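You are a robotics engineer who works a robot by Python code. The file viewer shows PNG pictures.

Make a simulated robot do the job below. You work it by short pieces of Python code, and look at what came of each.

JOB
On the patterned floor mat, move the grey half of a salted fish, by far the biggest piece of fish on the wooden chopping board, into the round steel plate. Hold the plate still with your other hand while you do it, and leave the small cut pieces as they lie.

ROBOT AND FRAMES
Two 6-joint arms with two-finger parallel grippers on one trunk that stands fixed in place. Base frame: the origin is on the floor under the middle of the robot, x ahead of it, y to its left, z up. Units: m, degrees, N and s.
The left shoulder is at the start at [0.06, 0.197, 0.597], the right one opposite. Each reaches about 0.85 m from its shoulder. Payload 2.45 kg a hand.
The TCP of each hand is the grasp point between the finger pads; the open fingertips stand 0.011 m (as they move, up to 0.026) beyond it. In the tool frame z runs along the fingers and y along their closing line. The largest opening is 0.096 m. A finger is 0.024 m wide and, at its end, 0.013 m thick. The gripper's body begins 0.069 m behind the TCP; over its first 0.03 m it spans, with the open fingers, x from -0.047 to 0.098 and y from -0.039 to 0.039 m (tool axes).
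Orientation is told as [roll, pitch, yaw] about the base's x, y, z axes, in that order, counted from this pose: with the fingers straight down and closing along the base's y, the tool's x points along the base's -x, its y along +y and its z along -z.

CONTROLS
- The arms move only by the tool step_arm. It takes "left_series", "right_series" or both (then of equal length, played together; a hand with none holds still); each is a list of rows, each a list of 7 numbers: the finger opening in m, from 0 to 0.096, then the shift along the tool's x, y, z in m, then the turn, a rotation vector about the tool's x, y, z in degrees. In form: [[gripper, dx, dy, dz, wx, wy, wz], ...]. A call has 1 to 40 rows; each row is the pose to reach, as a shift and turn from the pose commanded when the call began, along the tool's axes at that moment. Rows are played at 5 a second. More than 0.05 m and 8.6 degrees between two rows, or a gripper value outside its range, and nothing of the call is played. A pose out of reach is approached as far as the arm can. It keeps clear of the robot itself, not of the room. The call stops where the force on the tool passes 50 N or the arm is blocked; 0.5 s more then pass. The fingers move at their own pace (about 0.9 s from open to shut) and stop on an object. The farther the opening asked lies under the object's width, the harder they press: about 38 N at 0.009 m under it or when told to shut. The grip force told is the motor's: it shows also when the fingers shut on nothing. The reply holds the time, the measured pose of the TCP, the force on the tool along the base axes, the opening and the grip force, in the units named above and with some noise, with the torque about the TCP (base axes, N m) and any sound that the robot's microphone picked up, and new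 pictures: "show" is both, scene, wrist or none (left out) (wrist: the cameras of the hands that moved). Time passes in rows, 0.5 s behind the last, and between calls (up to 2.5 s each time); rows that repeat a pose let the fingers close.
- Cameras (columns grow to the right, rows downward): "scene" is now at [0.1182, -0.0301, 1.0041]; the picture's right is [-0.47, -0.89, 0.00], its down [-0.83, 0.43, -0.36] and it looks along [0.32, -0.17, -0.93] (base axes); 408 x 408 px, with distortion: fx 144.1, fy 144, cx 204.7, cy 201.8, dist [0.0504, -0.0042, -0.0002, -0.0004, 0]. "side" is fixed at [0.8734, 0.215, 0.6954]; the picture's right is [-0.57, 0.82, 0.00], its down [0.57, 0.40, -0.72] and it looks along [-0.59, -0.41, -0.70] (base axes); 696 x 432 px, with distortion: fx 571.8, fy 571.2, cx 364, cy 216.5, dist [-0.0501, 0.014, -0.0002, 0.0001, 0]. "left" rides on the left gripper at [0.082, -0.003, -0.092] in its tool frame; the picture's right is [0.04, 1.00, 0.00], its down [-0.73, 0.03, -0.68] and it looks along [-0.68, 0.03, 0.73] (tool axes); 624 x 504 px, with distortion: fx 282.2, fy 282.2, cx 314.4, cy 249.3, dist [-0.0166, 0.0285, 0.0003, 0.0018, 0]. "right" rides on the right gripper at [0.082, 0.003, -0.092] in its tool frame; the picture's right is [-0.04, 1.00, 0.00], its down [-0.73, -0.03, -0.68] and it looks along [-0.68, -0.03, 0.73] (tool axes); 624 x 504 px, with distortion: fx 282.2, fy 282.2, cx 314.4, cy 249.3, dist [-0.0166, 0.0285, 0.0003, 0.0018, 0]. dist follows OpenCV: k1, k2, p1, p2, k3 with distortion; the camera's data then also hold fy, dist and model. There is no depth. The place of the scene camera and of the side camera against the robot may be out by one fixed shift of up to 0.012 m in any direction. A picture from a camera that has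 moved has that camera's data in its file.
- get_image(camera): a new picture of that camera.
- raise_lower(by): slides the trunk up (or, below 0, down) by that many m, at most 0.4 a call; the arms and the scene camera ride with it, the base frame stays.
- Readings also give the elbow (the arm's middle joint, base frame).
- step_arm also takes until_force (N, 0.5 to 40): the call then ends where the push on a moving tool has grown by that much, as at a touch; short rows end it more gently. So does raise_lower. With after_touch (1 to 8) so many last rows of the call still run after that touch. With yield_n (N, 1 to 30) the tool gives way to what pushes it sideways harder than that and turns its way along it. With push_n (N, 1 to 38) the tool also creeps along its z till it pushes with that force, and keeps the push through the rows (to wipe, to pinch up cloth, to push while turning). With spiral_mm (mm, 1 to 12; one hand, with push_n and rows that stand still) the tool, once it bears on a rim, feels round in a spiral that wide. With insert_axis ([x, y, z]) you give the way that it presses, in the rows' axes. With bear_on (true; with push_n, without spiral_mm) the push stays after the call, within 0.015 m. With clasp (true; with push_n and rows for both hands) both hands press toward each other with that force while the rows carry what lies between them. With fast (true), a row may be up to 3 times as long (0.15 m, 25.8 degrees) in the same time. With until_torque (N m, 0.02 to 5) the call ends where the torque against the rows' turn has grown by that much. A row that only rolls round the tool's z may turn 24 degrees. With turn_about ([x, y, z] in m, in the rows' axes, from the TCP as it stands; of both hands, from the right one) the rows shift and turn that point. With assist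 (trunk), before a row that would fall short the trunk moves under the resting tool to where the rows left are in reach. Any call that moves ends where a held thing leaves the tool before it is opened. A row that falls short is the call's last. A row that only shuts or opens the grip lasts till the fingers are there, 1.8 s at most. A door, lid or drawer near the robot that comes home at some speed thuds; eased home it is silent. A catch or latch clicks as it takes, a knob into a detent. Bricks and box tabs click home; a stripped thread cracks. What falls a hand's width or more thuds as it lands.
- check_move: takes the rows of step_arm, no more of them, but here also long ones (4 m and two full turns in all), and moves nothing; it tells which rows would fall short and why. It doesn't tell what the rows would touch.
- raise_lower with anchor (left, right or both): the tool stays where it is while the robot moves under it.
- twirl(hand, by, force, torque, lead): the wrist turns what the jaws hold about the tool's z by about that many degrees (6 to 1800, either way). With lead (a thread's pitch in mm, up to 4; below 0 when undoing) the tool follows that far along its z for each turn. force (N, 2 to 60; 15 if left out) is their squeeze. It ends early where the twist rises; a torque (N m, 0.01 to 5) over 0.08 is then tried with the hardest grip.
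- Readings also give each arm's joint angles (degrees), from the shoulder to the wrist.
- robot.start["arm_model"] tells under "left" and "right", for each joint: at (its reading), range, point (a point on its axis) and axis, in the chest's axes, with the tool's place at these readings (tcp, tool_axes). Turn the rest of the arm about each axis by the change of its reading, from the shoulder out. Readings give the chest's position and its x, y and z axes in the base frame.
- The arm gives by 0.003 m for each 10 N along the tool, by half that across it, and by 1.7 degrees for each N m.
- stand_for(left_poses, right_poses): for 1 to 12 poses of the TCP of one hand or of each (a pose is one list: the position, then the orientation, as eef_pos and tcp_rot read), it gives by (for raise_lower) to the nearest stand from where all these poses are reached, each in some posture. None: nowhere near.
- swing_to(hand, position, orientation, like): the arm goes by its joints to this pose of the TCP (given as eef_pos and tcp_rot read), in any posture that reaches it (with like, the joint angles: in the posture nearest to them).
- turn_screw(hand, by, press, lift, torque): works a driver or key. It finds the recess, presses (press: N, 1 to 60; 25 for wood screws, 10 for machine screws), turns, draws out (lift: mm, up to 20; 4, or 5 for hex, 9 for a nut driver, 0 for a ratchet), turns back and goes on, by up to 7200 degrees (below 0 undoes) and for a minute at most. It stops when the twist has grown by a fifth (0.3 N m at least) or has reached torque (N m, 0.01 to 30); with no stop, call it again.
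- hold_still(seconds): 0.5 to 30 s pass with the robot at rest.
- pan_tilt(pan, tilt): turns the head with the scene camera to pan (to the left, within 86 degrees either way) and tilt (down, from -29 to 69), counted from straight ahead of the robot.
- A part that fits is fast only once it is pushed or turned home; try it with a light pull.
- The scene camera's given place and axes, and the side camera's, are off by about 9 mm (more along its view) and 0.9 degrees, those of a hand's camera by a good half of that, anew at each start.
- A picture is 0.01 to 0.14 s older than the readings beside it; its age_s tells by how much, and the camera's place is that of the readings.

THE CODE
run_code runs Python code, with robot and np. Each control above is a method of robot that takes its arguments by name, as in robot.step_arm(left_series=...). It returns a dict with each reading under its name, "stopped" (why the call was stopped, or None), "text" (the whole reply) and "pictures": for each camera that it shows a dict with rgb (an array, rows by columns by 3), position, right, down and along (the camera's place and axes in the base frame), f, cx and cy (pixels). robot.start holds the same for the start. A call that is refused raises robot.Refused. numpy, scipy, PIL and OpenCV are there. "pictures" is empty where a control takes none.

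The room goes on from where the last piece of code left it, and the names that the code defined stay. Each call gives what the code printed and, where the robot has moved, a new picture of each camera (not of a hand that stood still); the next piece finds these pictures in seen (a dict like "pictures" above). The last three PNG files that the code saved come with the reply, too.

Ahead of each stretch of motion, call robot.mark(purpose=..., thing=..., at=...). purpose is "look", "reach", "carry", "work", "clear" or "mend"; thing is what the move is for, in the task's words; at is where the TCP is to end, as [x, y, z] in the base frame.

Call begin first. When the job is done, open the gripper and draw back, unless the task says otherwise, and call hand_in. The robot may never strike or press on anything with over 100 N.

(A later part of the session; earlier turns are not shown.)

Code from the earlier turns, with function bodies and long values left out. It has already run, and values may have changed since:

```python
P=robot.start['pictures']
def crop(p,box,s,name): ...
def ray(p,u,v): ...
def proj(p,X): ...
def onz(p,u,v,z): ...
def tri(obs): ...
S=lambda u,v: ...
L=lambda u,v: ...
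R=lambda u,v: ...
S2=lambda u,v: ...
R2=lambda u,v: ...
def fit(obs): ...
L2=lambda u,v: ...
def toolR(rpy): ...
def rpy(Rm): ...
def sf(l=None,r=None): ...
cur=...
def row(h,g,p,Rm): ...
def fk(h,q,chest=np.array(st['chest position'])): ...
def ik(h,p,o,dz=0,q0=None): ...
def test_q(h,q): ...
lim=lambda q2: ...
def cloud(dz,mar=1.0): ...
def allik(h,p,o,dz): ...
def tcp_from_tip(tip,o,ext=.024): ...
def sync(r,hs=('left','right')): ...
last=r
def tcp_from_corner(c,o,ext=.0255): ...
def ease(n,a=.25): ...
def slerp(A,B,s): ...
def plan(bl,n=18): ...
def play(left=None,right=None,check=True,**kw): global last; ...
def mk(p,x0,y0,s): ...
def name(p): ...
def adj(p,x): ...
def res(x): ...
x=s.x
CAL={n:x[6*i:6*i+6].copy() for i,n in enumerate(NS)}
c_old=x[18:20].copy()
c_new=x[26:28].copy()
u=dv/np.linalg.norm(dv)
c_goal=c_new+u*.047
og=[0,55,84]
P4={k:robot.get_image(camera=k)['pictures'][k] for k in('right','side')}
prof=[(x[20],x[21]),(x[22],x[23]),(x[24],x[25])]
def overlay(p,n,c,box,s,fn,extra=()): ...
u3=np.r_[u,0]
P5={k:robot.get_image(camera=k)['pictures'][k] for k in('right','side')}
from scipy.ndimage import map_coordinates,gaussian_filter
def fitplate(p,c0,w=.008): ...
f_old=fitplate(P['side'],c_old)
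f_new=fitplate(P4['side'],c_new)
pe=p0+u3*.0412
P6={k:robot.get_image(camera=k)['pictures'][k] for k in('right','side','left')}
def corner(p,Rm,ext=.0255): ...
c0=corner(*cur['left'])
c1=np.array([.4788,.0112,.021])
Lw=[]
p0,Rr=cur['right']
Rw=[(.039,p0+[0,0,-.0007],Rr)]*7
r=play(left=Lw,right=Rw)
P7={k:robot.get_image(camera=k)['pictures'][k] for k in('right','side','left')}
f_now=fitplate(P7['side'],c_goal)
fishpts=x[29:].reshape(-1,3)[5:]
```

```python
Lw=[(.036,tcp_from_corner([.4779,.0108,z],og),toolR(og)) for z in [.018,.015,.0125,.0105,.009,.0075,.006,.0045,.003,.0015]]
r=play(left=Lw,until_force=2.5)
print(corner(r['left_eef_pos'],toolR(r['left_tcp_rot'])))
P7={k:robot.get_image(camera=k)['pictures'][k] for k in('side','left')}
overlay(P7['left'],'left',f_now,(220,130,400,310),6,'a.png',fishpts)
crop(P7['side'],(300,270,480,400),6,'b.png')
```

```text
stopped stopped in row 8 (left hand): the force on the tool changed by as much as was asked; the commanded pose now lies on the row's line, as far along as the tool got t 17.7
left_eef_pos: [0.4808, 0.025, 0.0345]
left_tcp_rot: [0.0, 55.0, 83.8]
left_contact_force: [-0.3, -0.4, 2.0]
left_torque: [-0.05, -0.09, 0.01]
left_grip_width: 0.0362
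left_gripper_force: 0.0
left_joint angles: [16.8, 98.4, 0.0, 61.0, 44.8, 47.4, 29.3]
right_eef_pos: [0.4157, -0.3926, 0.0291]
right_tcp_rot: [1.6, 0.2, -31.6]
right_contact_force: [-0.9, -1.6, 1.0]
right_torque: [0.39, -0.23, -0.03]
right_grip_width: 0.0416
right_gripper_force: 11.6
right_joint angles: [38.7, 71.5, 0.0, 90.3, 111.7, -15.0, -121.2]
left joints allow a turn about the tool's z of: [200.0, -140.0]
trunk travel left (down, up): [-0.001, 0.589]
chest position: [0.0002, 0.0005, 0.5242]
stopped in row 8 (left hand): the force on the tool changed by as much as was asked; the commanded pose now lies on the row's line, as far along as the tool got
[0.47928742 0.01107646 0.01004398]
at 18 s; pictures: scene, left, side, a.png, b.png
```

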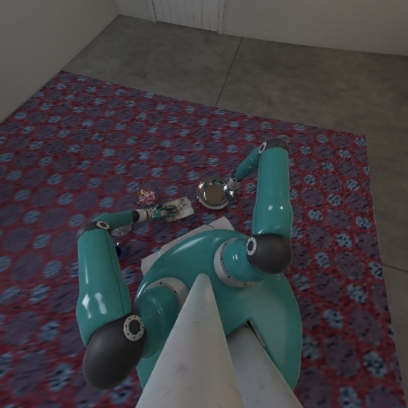

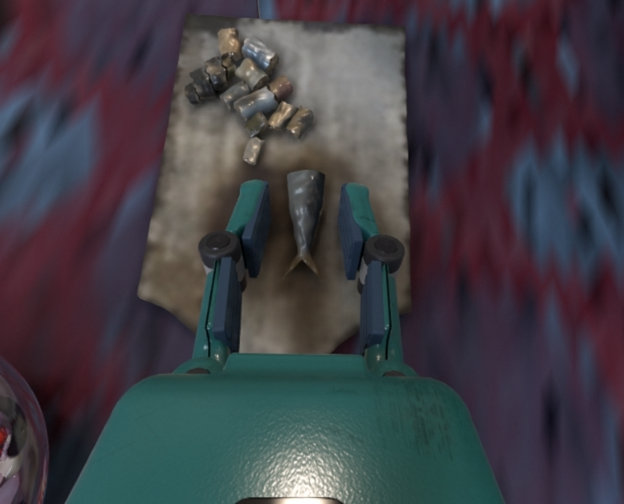

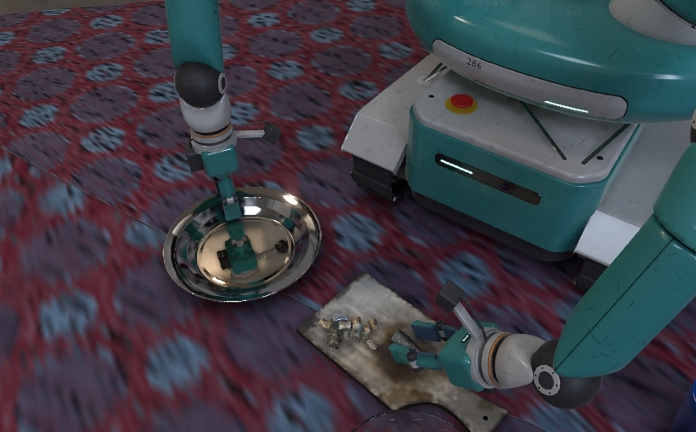

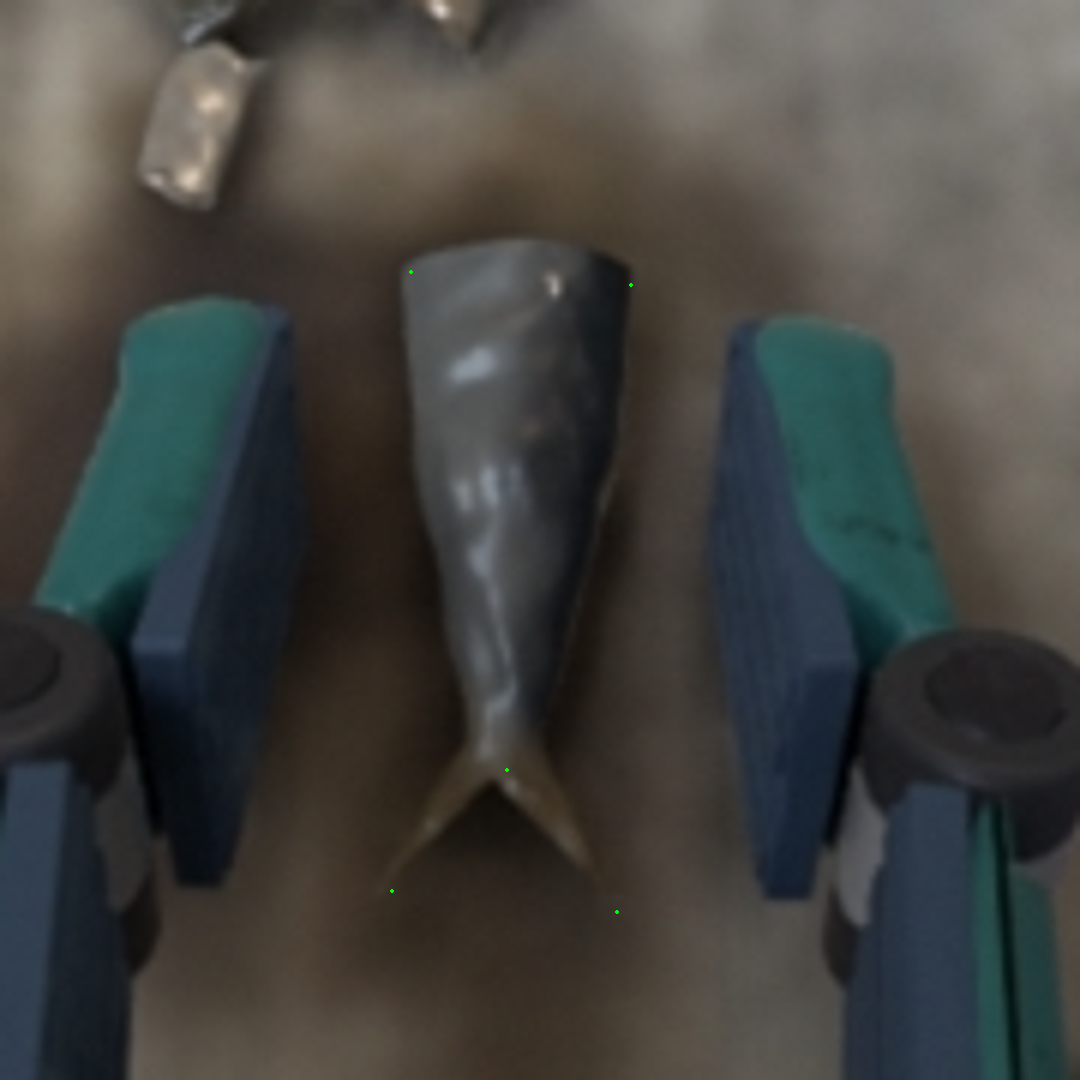

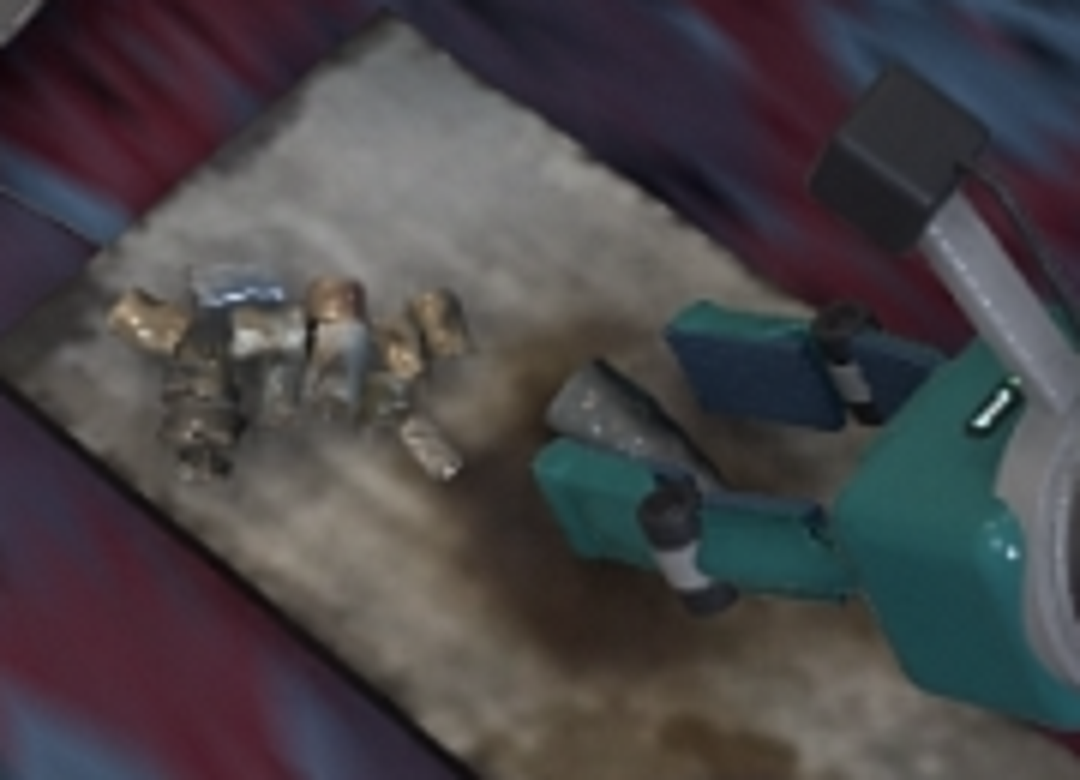

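```python
f_now=fitplate(P7['side'],c_goal);print(f_now,np.linalg.norm(f_now-f_new),np.linalg.norm(f_now-f_old))
overlay(P7['side'],'side',f_now,(135,130,345,320),5,'b.png')
print(cur['right'][0],rpy(cur['right'][1]))
```

```text
[ 0.47141781 -0.30264974] 0.04890059717108388 0.04658350036094805
[ 0.41612066 -0.39479838  0.0283    ] [-3.18055468e-15  1.00000000e-01 -3.15000000e+01]
at 18 s; pictures: b.png
```

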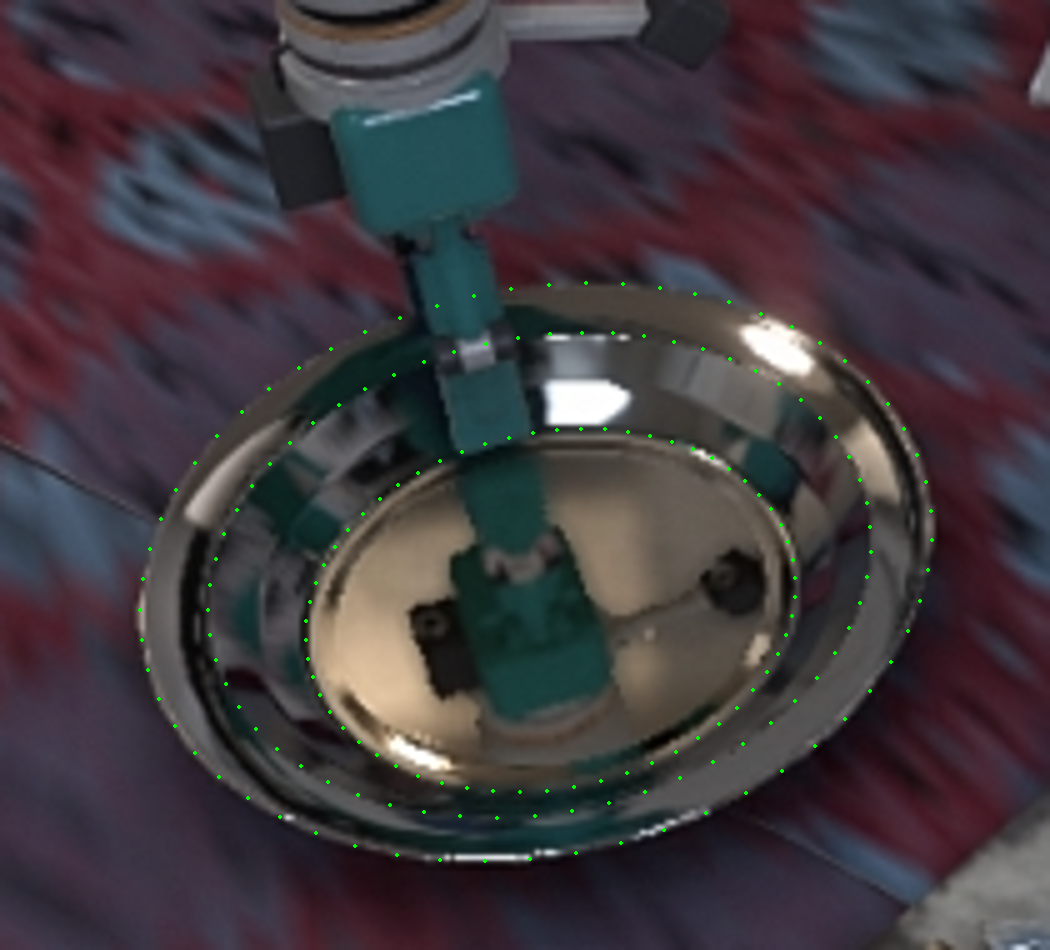

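```python
sync(last,['right'])
p0,Rl=cur['left'];pr0,Rr=cur['right']
d=np.array([-.0005,-.0015,.0011])
Lw=[(g,p0+d,Rl) for g in(.030,.023,.017,.0125)]
Rw=[(.039,pr0-u3*.0012+[0,0,-.0004],Rr)]*4
robot.mark(purpose='reach',thing='grey half of the salted fish',at=list(map(float,p0+d)))
r=play(left=Lw,right=Rw)
print(corner(r['left_eef_pos'],toolR(r['left_tcp_rot'])))
P8={k:robot.get_image(camera=k)['pictures'][k] for k in('side','left')};r8=r
f_now=fitplate(P8['side'],c_goal);print(f_now,np.linalg.norm(f_now-f_new),np.linalg.norm(f_now-f_old))
crop(P8['left'],(220,130,400,310),6,'a.png')
crop(P8['side'],(300,270,480,400),6,'b.png')
```

```text
stopped None t 19.2
left_eef_pos: [0.48, 0.0227, 0.0349]
left_tcp_rot: [0.2, 55.1, 83.9]
left_contact_force: [-0.3, 0.4, 0.1]
left_mean force: [0.13, -0.05, 0.28]
left_torque: [-0.03, 0.01, 0.0]
left_grip_width: 0.0158
left_gripper_force: 11.8
left_joint angles: [16.5, 98.2, 0.0, 61.4, 45.1, 47.1, 29.2]
right_eef_pos: [0.4156, -0.3927, 0.0289]
right_tcp_rot: [1.7, 0.1, -31.6]
right_contact_force: [0.8, -0.3, 2.7]
right_mean force: [0.97, 0.7, 2.95]
right_torque: [0.37, -0.21, -0.07]
right_grip_width: 0.0416
right_gripper_force: 11.3
right_joint angles: [38.8, 71.5, 0.0, 90.4, 111.6, -14.9, -121.1]
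left joints allow a turn about the tool's z of: [200.0, -140.0]
right joints allow a turn about the tool's z of: [290.0, -50.0]
trunk travel left (down, up): [-0.001, 0.589]
chest position: [0.0002, 0.0006, 0.5243]
[0.4784187  0.008741   0.01046855]
[ 0.47141781 -0.30264974] 0.04890059717108388 0.04658350036094805
at 19 s; pictures: scene, left, side, a.png, b.png
```

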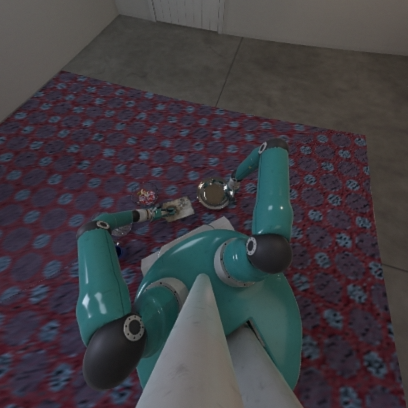

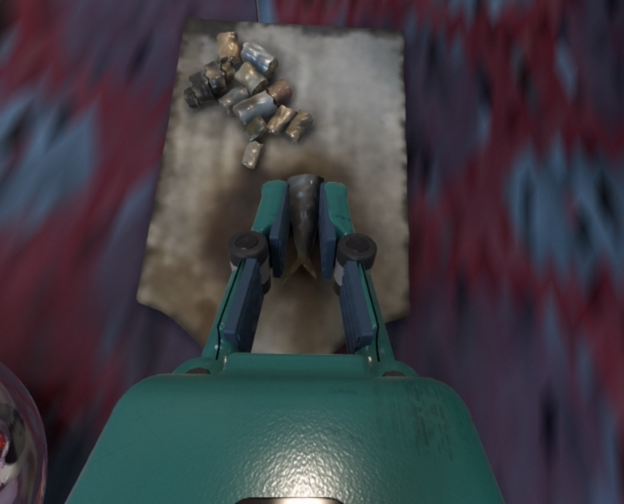

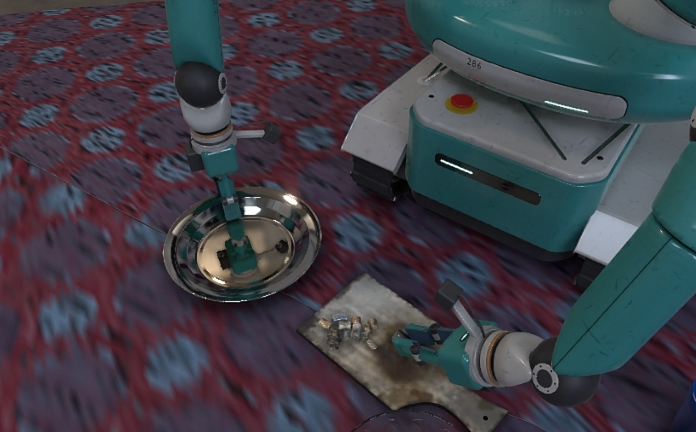

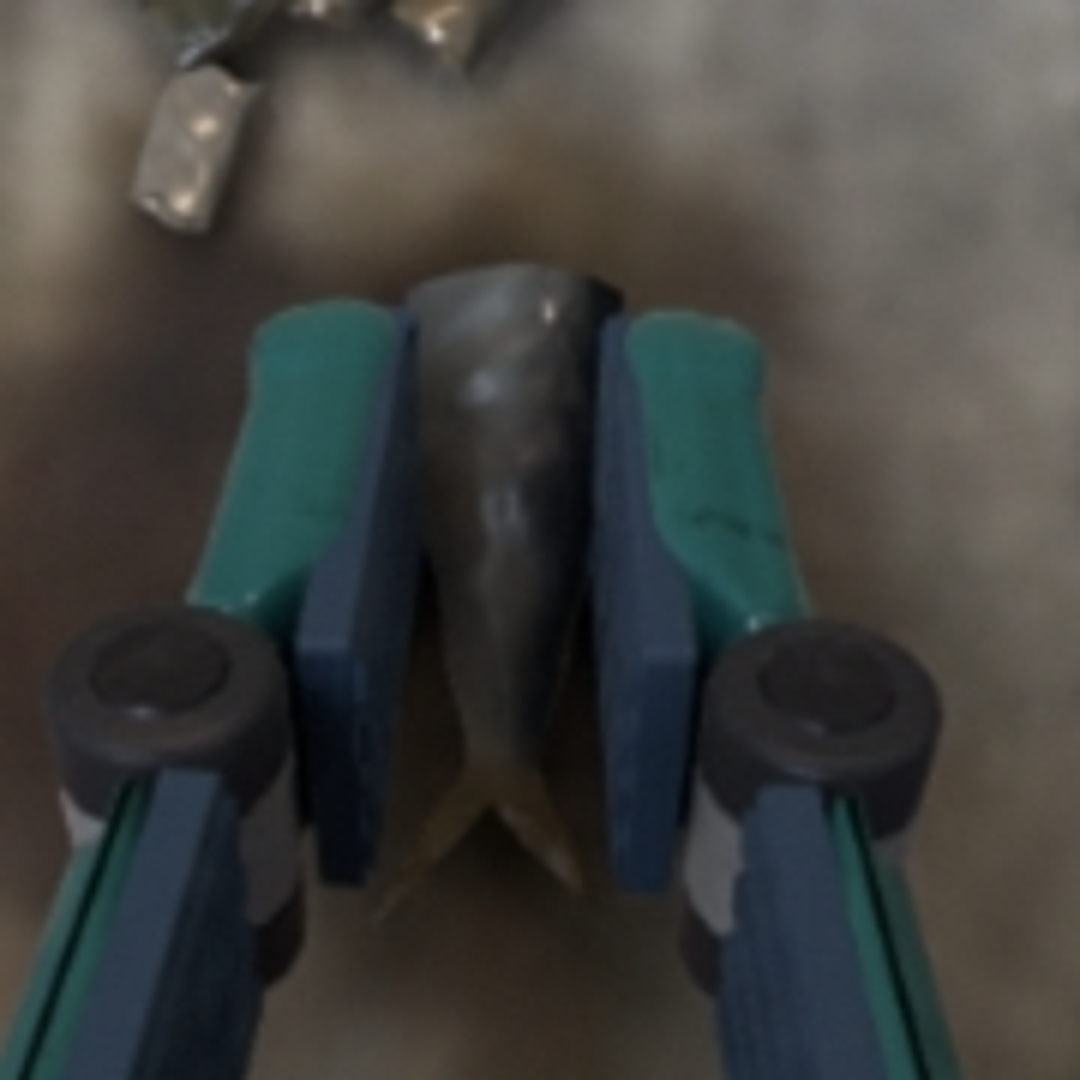

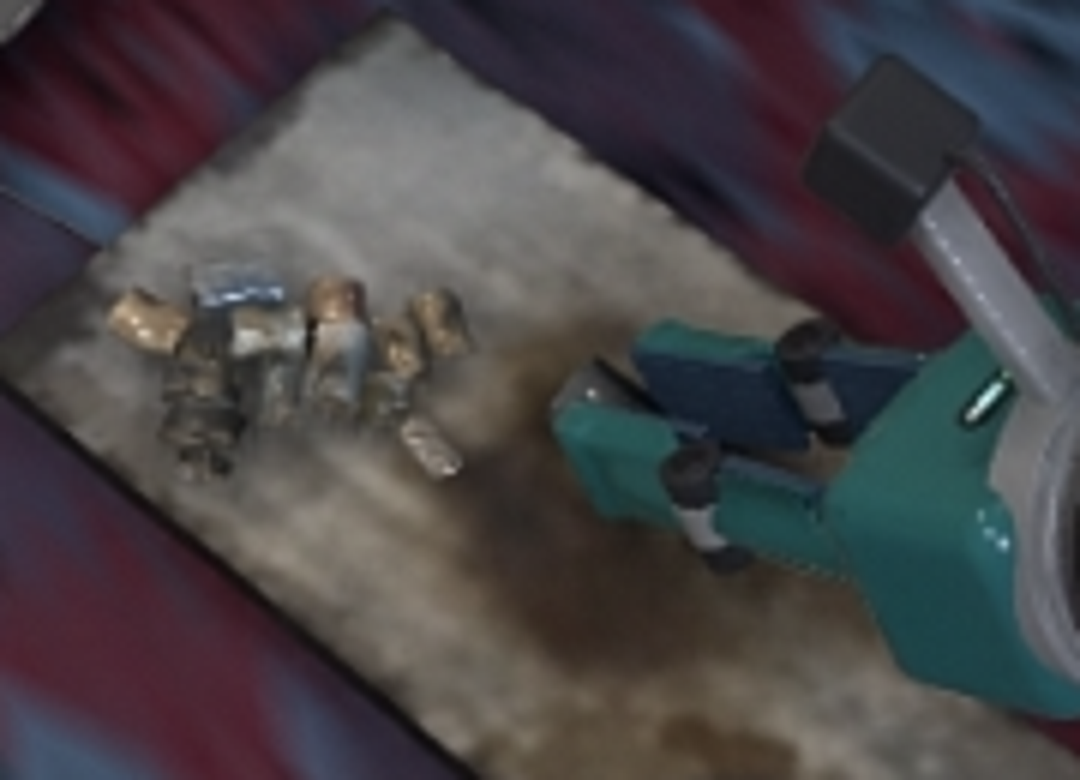

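```python
c0=corner(*cur['left']);Rl=cur['left'][1];p0=cur['left'][0]
Lw=[(.0125,p0+np.array([0,-.003*s*s,.032*s]),Rl) for s in ease(5)]
op=[0,48.5,91];cp=np.array([.469,-.240,.008])
robot.mark(purpose='carry',thing='grey half of the salted fish',at=list(map(float,tcp_from_corner(cp,op))))
r=play(left=Lw)
P9={k:robot.get_image(camera=k)['pictures'][k] for k in('side','left')};r9=r
crop(P9['left'],(220,130,400,310),6,'a.png')
crop(P9['side'],(300,260,480,390),6,'b.png')
```

```text
stopped None t 20.5
left_eef_pos: [0.4813, 0.0208, 0.0675]
left_tcp_rot: [0.1, 54.9, 84.0]
left_contact_force: [-1.4, -0.1, 0.5]
left_torque: [-0.01, -0.02, -0.01]
left_grip_width: 0.0158
left_gripper_force: 12.4
left_joint angles: [14.8, 92.3, 0.0, 69.6, 48.0, 45.0, 27.4]
right_eef_pos: [0.4155, -0.3927, 0.0289]
right_tcp_rot: [1.7, 0.1, -31.6]
right_contact_force: [1.1, 0.1, 3.5]
right_torque: [0.42, -0.24, -0.08]
right_grip_width: 0.0416
right_gripper_force: 11.1
right_joint angles: [38.8, 71.5, 0.0, 90.4, 111.6, -14.9, -121.1]
left joints allow a turn about the tool's z of: [200.0, -140.0]
trunk travel left (down, up): [-0.001, 0.589]
chest position: [0.0002, 0.0005, 0.5242]
at 21 s; pictures: scene, left, side, a.png, b.png
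```

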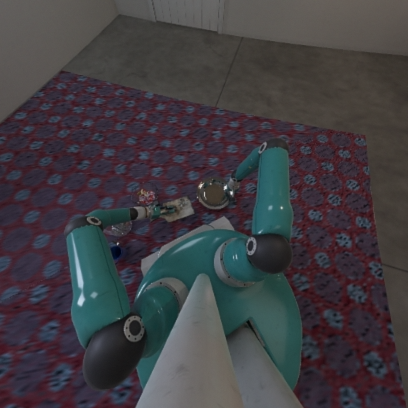

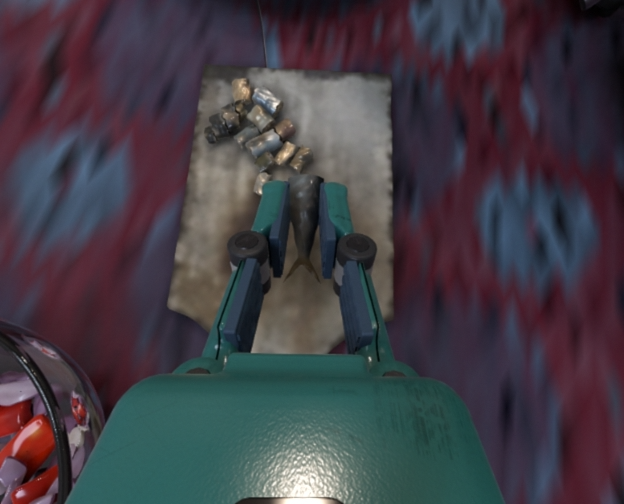

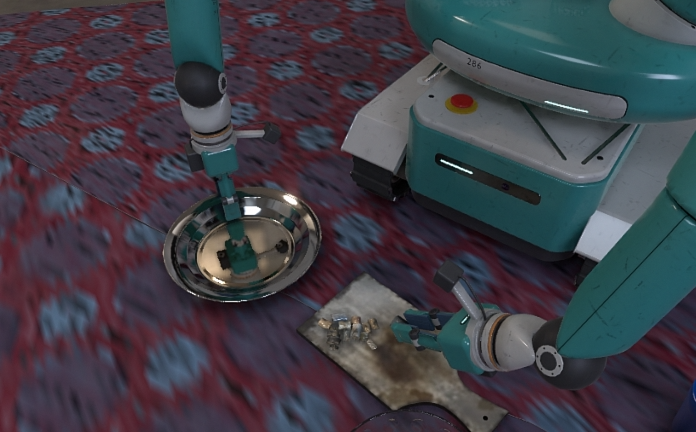

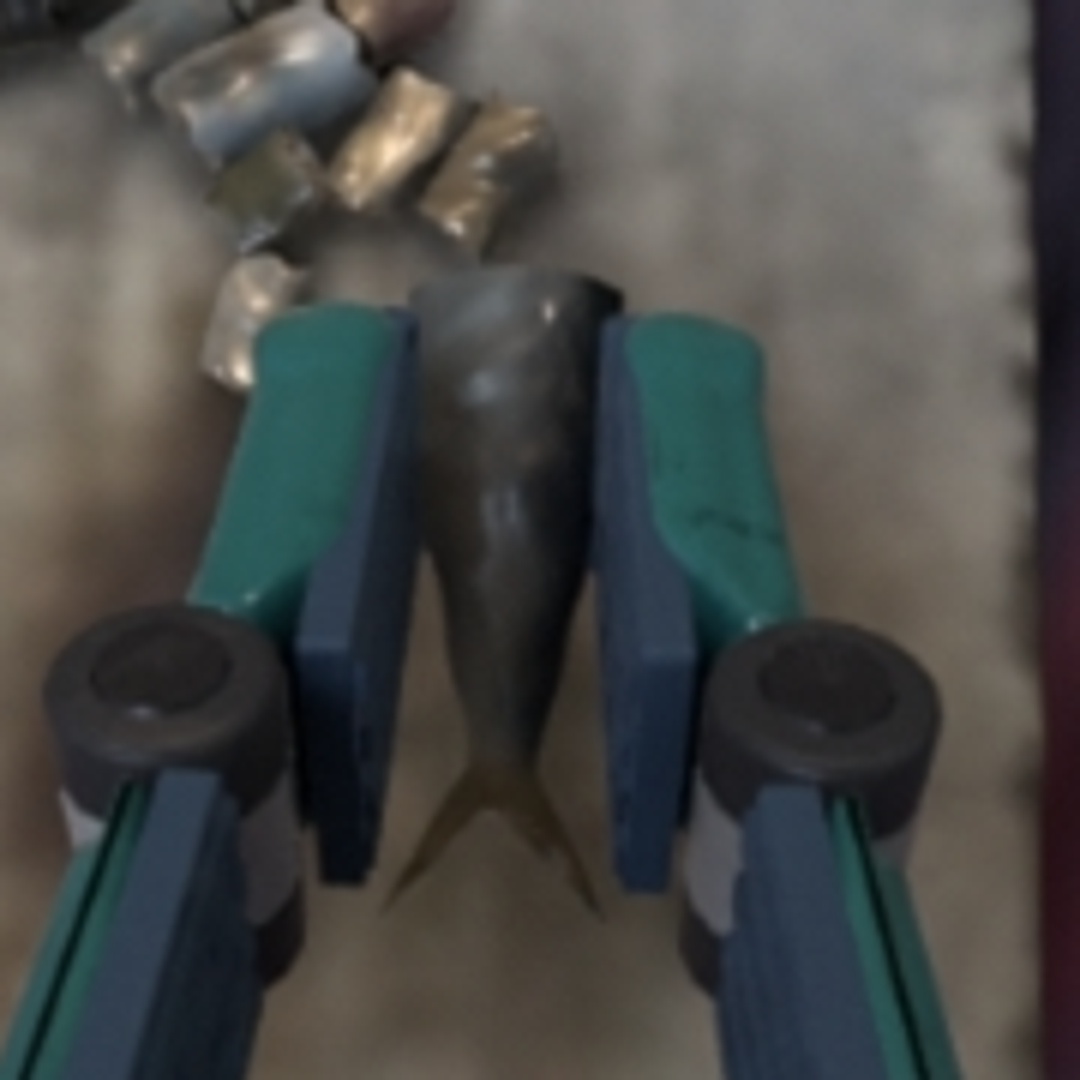

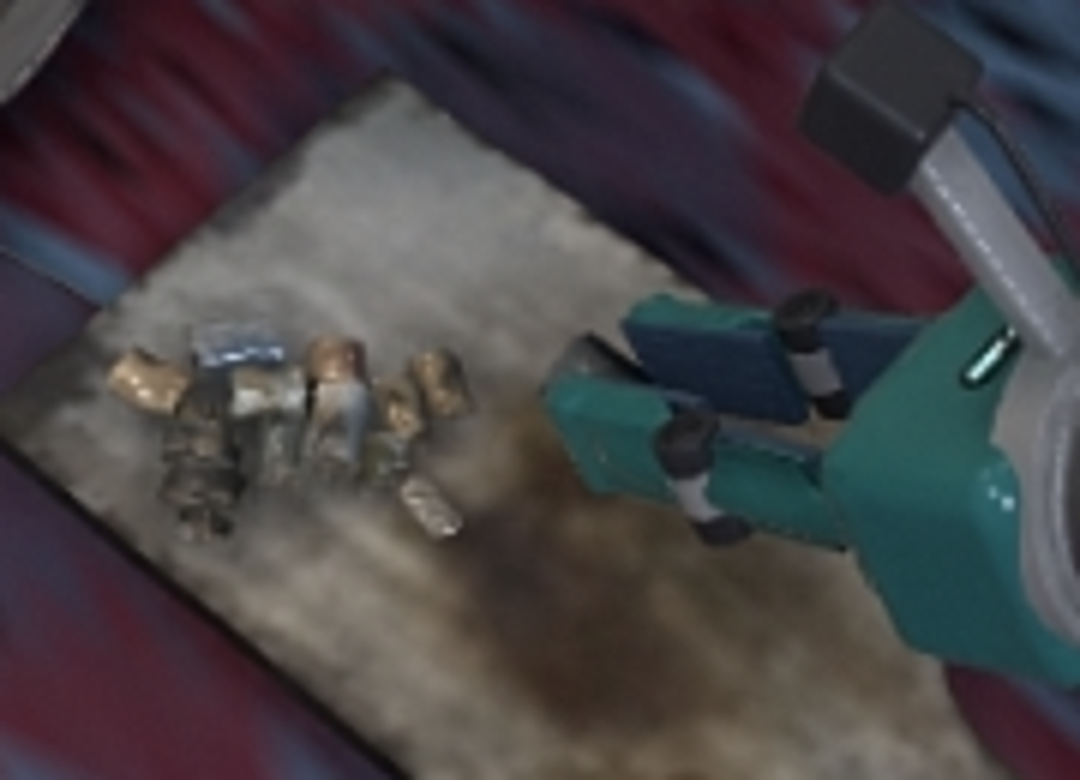

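```python
c0=corner(*cur['left']);Rl=cur['left'][1];op=[0,49,92]
B=np.array([c0,[.476,-.02,.072],[.468,-.215,.078],[.468,-.239,.021]])
def bez(B,n,a=.25):
    t=np.linspace(0,1,300)[:,None];C=(1-t)**3*B[0]+3*t*(1-t)**2*B[1]+3*t*t*(1-t)*B[2]+t**3*B[3]
    l=np.r_[0,np.cumsum(np.linalg.norm(np.diff(C,axis=0),axis=1))];l/=l[-1]
    return [(s,np.array([np.interp(s,l,C[:,k]) for k in range(3)])) for s in ease(n,a)]
Lw=[]
for s,c in bez(B,16):
    Rm=slerp(Rl,toolR(op),s);Lw.append((.0125,tcp_from_corner(c,rpy(Rm)),Rm))
r=play(left=Lw)
print(corner(r['left_eef_pos'],toolR(r['left_tcp_rot'])))
P10={k:robot.get_image(camera=k)['pictures'][k] for k in('side','left','right')};r10=r
f_now=fitplate(P10['side'],c_goal);print(f_now,np.linalg.norm(f_now-f_new),np.linalg.norm(f_now-f_old))
overlay(P10['left'],'left',f_now,(130,0,480,360),3,'a.png')
crop(P10['side'],(170,190,350,320),6,'b.png')
crop(P10['right'],(424,60,624,260),5,'c.png')
```

```text
stopped None t 24.0
left_eef_pos: [0.468, -0.2287, 0.0465]
left_tcp_rot: [-0.3, 49.4, 92.2]
left_contact_force: [0.4, 0.8, -0.4]
left_torque: [-0.02, 0.0, -0.01]
left_grip_width: 0.0158
left_gripper_force: 11.9
left_joint angles: [-17.7, 107.9, 0.0, 56.2, 81.5, 27.3, 31.9]
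right_eef_pos: [0.4154, -0.3927, 0.0289]
right_tcp_rot: [1.7, 0.1, -31.6]
right_contact_force: [2.3, 0.5, 2.7]
right_torque: [0.38, -0.25, -0.04]
right_grip_width: 0.0416
right_gripper_force: 11.2
right_joint angles: [38.8, 71.5, 0.0, 90.4, 111.6, -14.8, -121.2]
left joints allow a turn about the tool's z of: [200.0, -140.0]
trunk travel left (down, up): [-0.001, 0.589]
chest position: [0.0002, 0.0005, 0.5243]
[ 0.46857687 -0.24023822  0.02079423]
[ 0.47141781 -0.30264974] 0.04890059717108388 0.04658350036094805
at 24 s; pictures: scene, left, side, a.png, b.png, c.png
```

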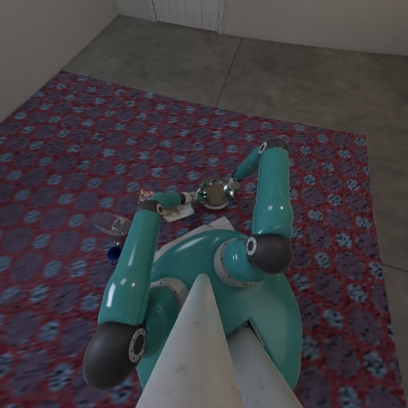

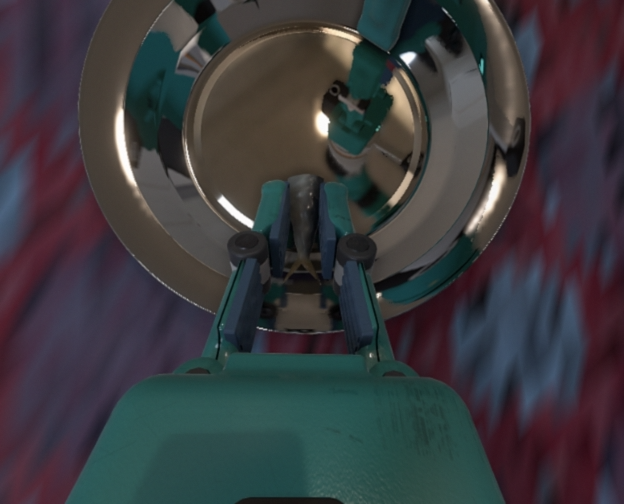

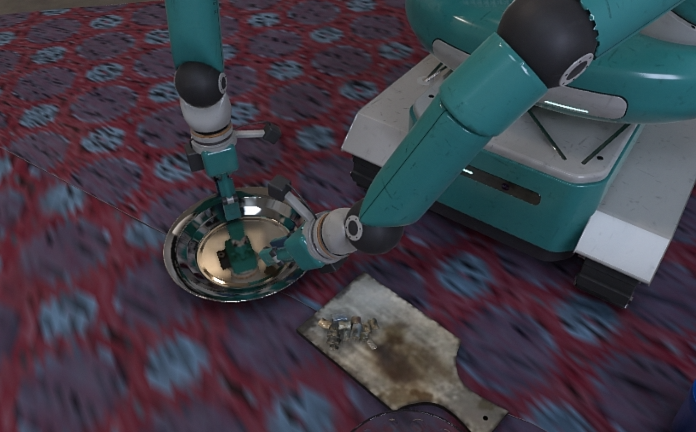

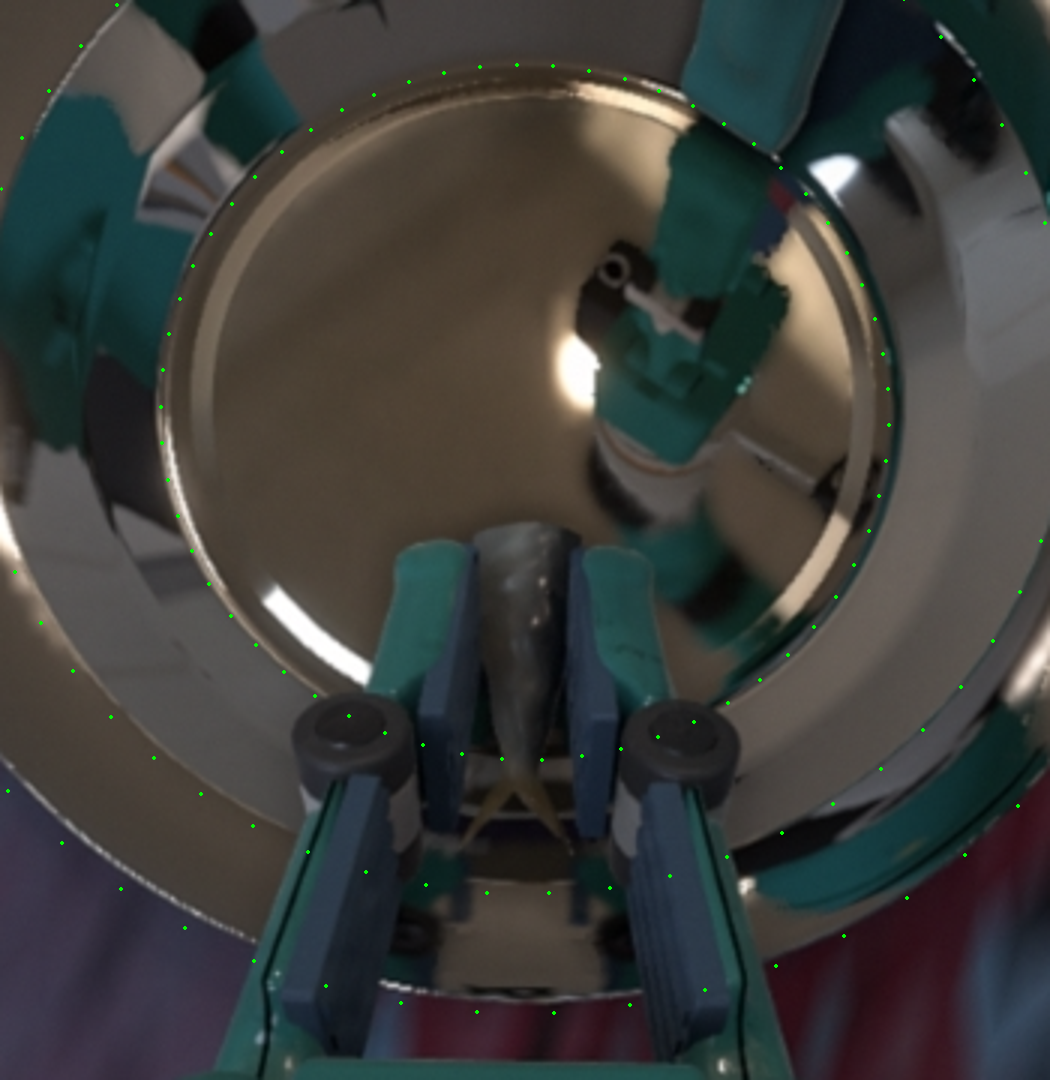

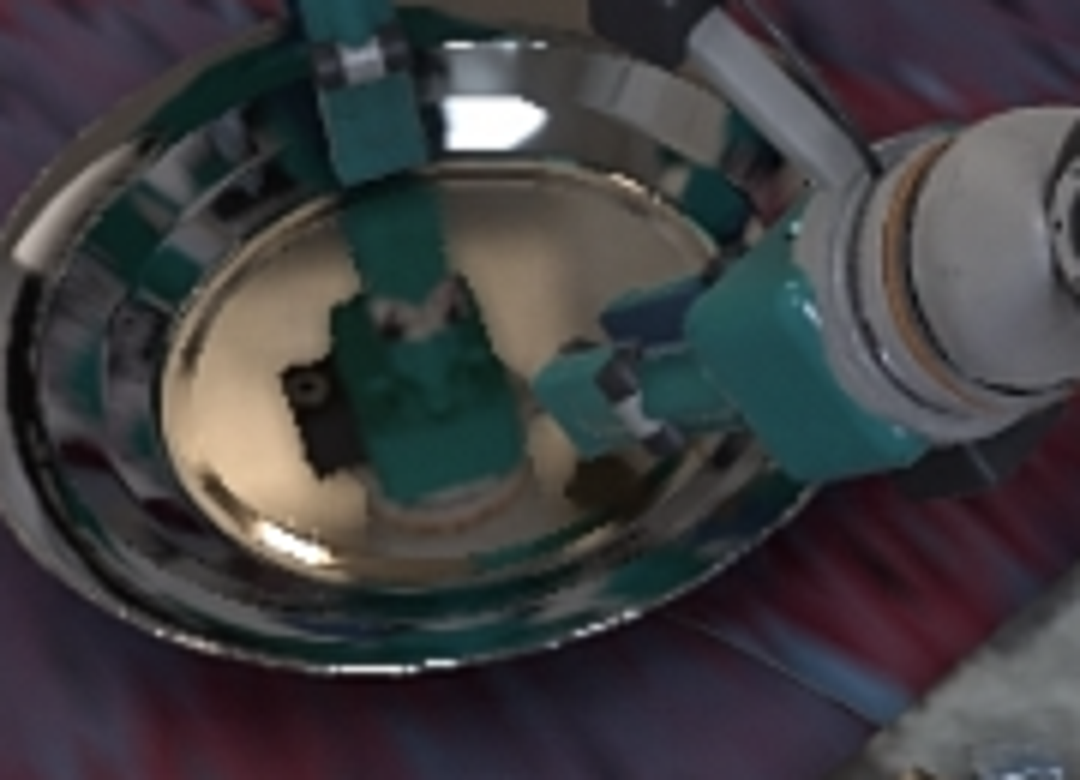

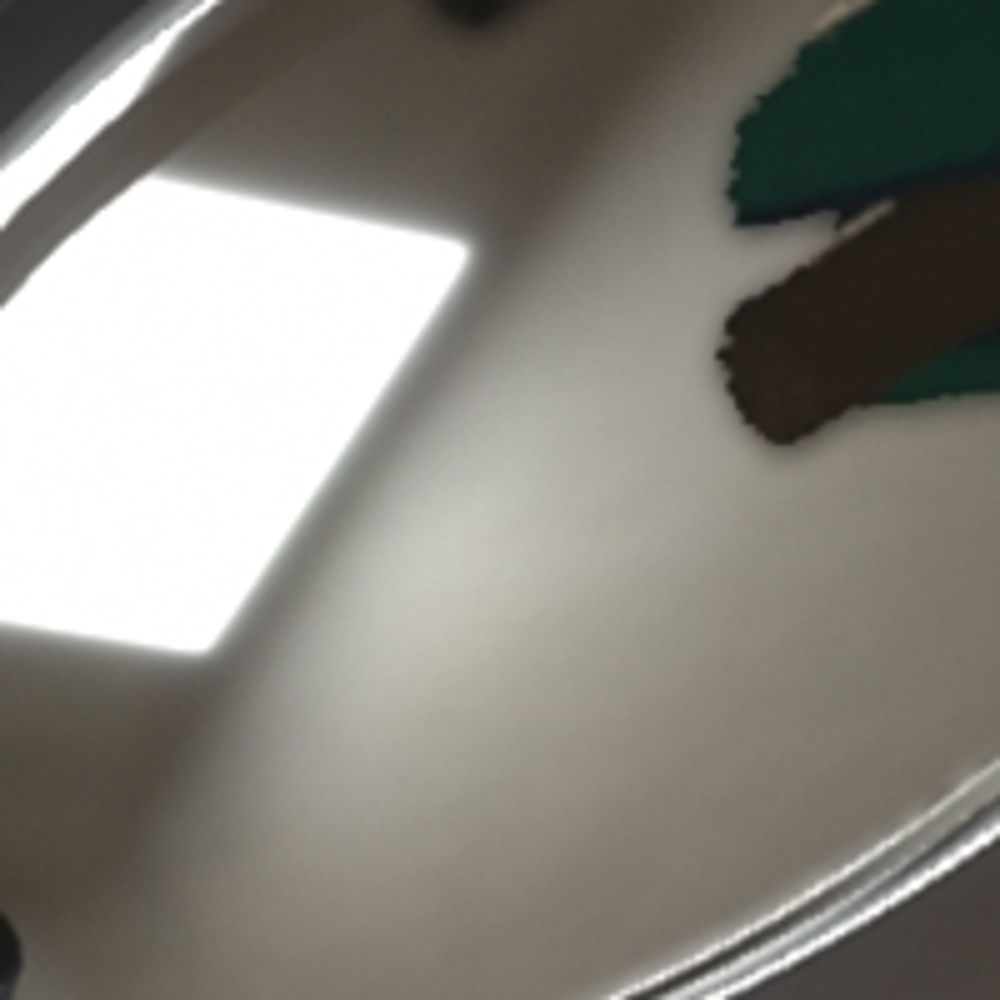

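```python
c0=corner(*cur['left']);Rl=cur['left'][1];c1=np.array([.468,-.2412,.0085])
Lw=[(.0125,tcp_from_corner(c0+(c1-c0)*s,op),Rl) for s in ease(4)]
r=play(left=Lw)
print(corner(r['left_eef_pos'],toolR(r['left_tcp_rot'])))
P11={k:robot.get_image(camera=k)['pictures'][k] for k in('side','left','right')}
f_now=fitplate(P11['side'],c_goal);print(f_now,np.linalg.norm(f_now-f_new),np.linalg.norm(f_now-f_old))
crop(P11['left'],(220,130,400,310),6,'a.png')
crop(P11['side'],(170,190,350,320),6,'b.png')
crop(P11['right'],(424,60,624,260),5,'c.png')
```

```text
stopped None t 25.1
left_eef_pos: [0.4691, -0.2298, 0.0348]
left_tcp_rot: [-0.3, 49.4, 92.1]
left_contact_force: [-0.1, -0.5, -0.8]
left_torque: [-0.04, 0.0, 0.03]
left_grip_width: 0.0158
left_gripper_force: 12.1
left_joint angles: [-17.4, 110.8, 0.0, 51.6, 78.1, 27.8, 35.3]
right_eef_pos: [0.4153, -0.3927, 0.029]
right_tcp_rot: [1.7, 0.1, -31.6]
right_contact_force: [0.8, 0.3, 2.9]
right_torque: [0.36, -0.22, -0.04]
right_grip_width: 0.0416
right_gripper_force: 11.1
right_joint angles: [38.8, 71.5, 0.0, 90.4, 111.6, -14.8, -121.2]
left joints allow a turn about the tool's z of: [0.0, -130.0]
trunk travel left (down, up): [-0.001, 0.589]
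chest position: [0.0002, 0.0006, 0.5243]
[ 0.46965673 -0.24133921  0.00909423]
[ 0.47141781 -0.30264974] 0.04890059717108388 0.04658350036094805
at 25 s; pictures: scene, left, side, a.png, b.png, c.png
```

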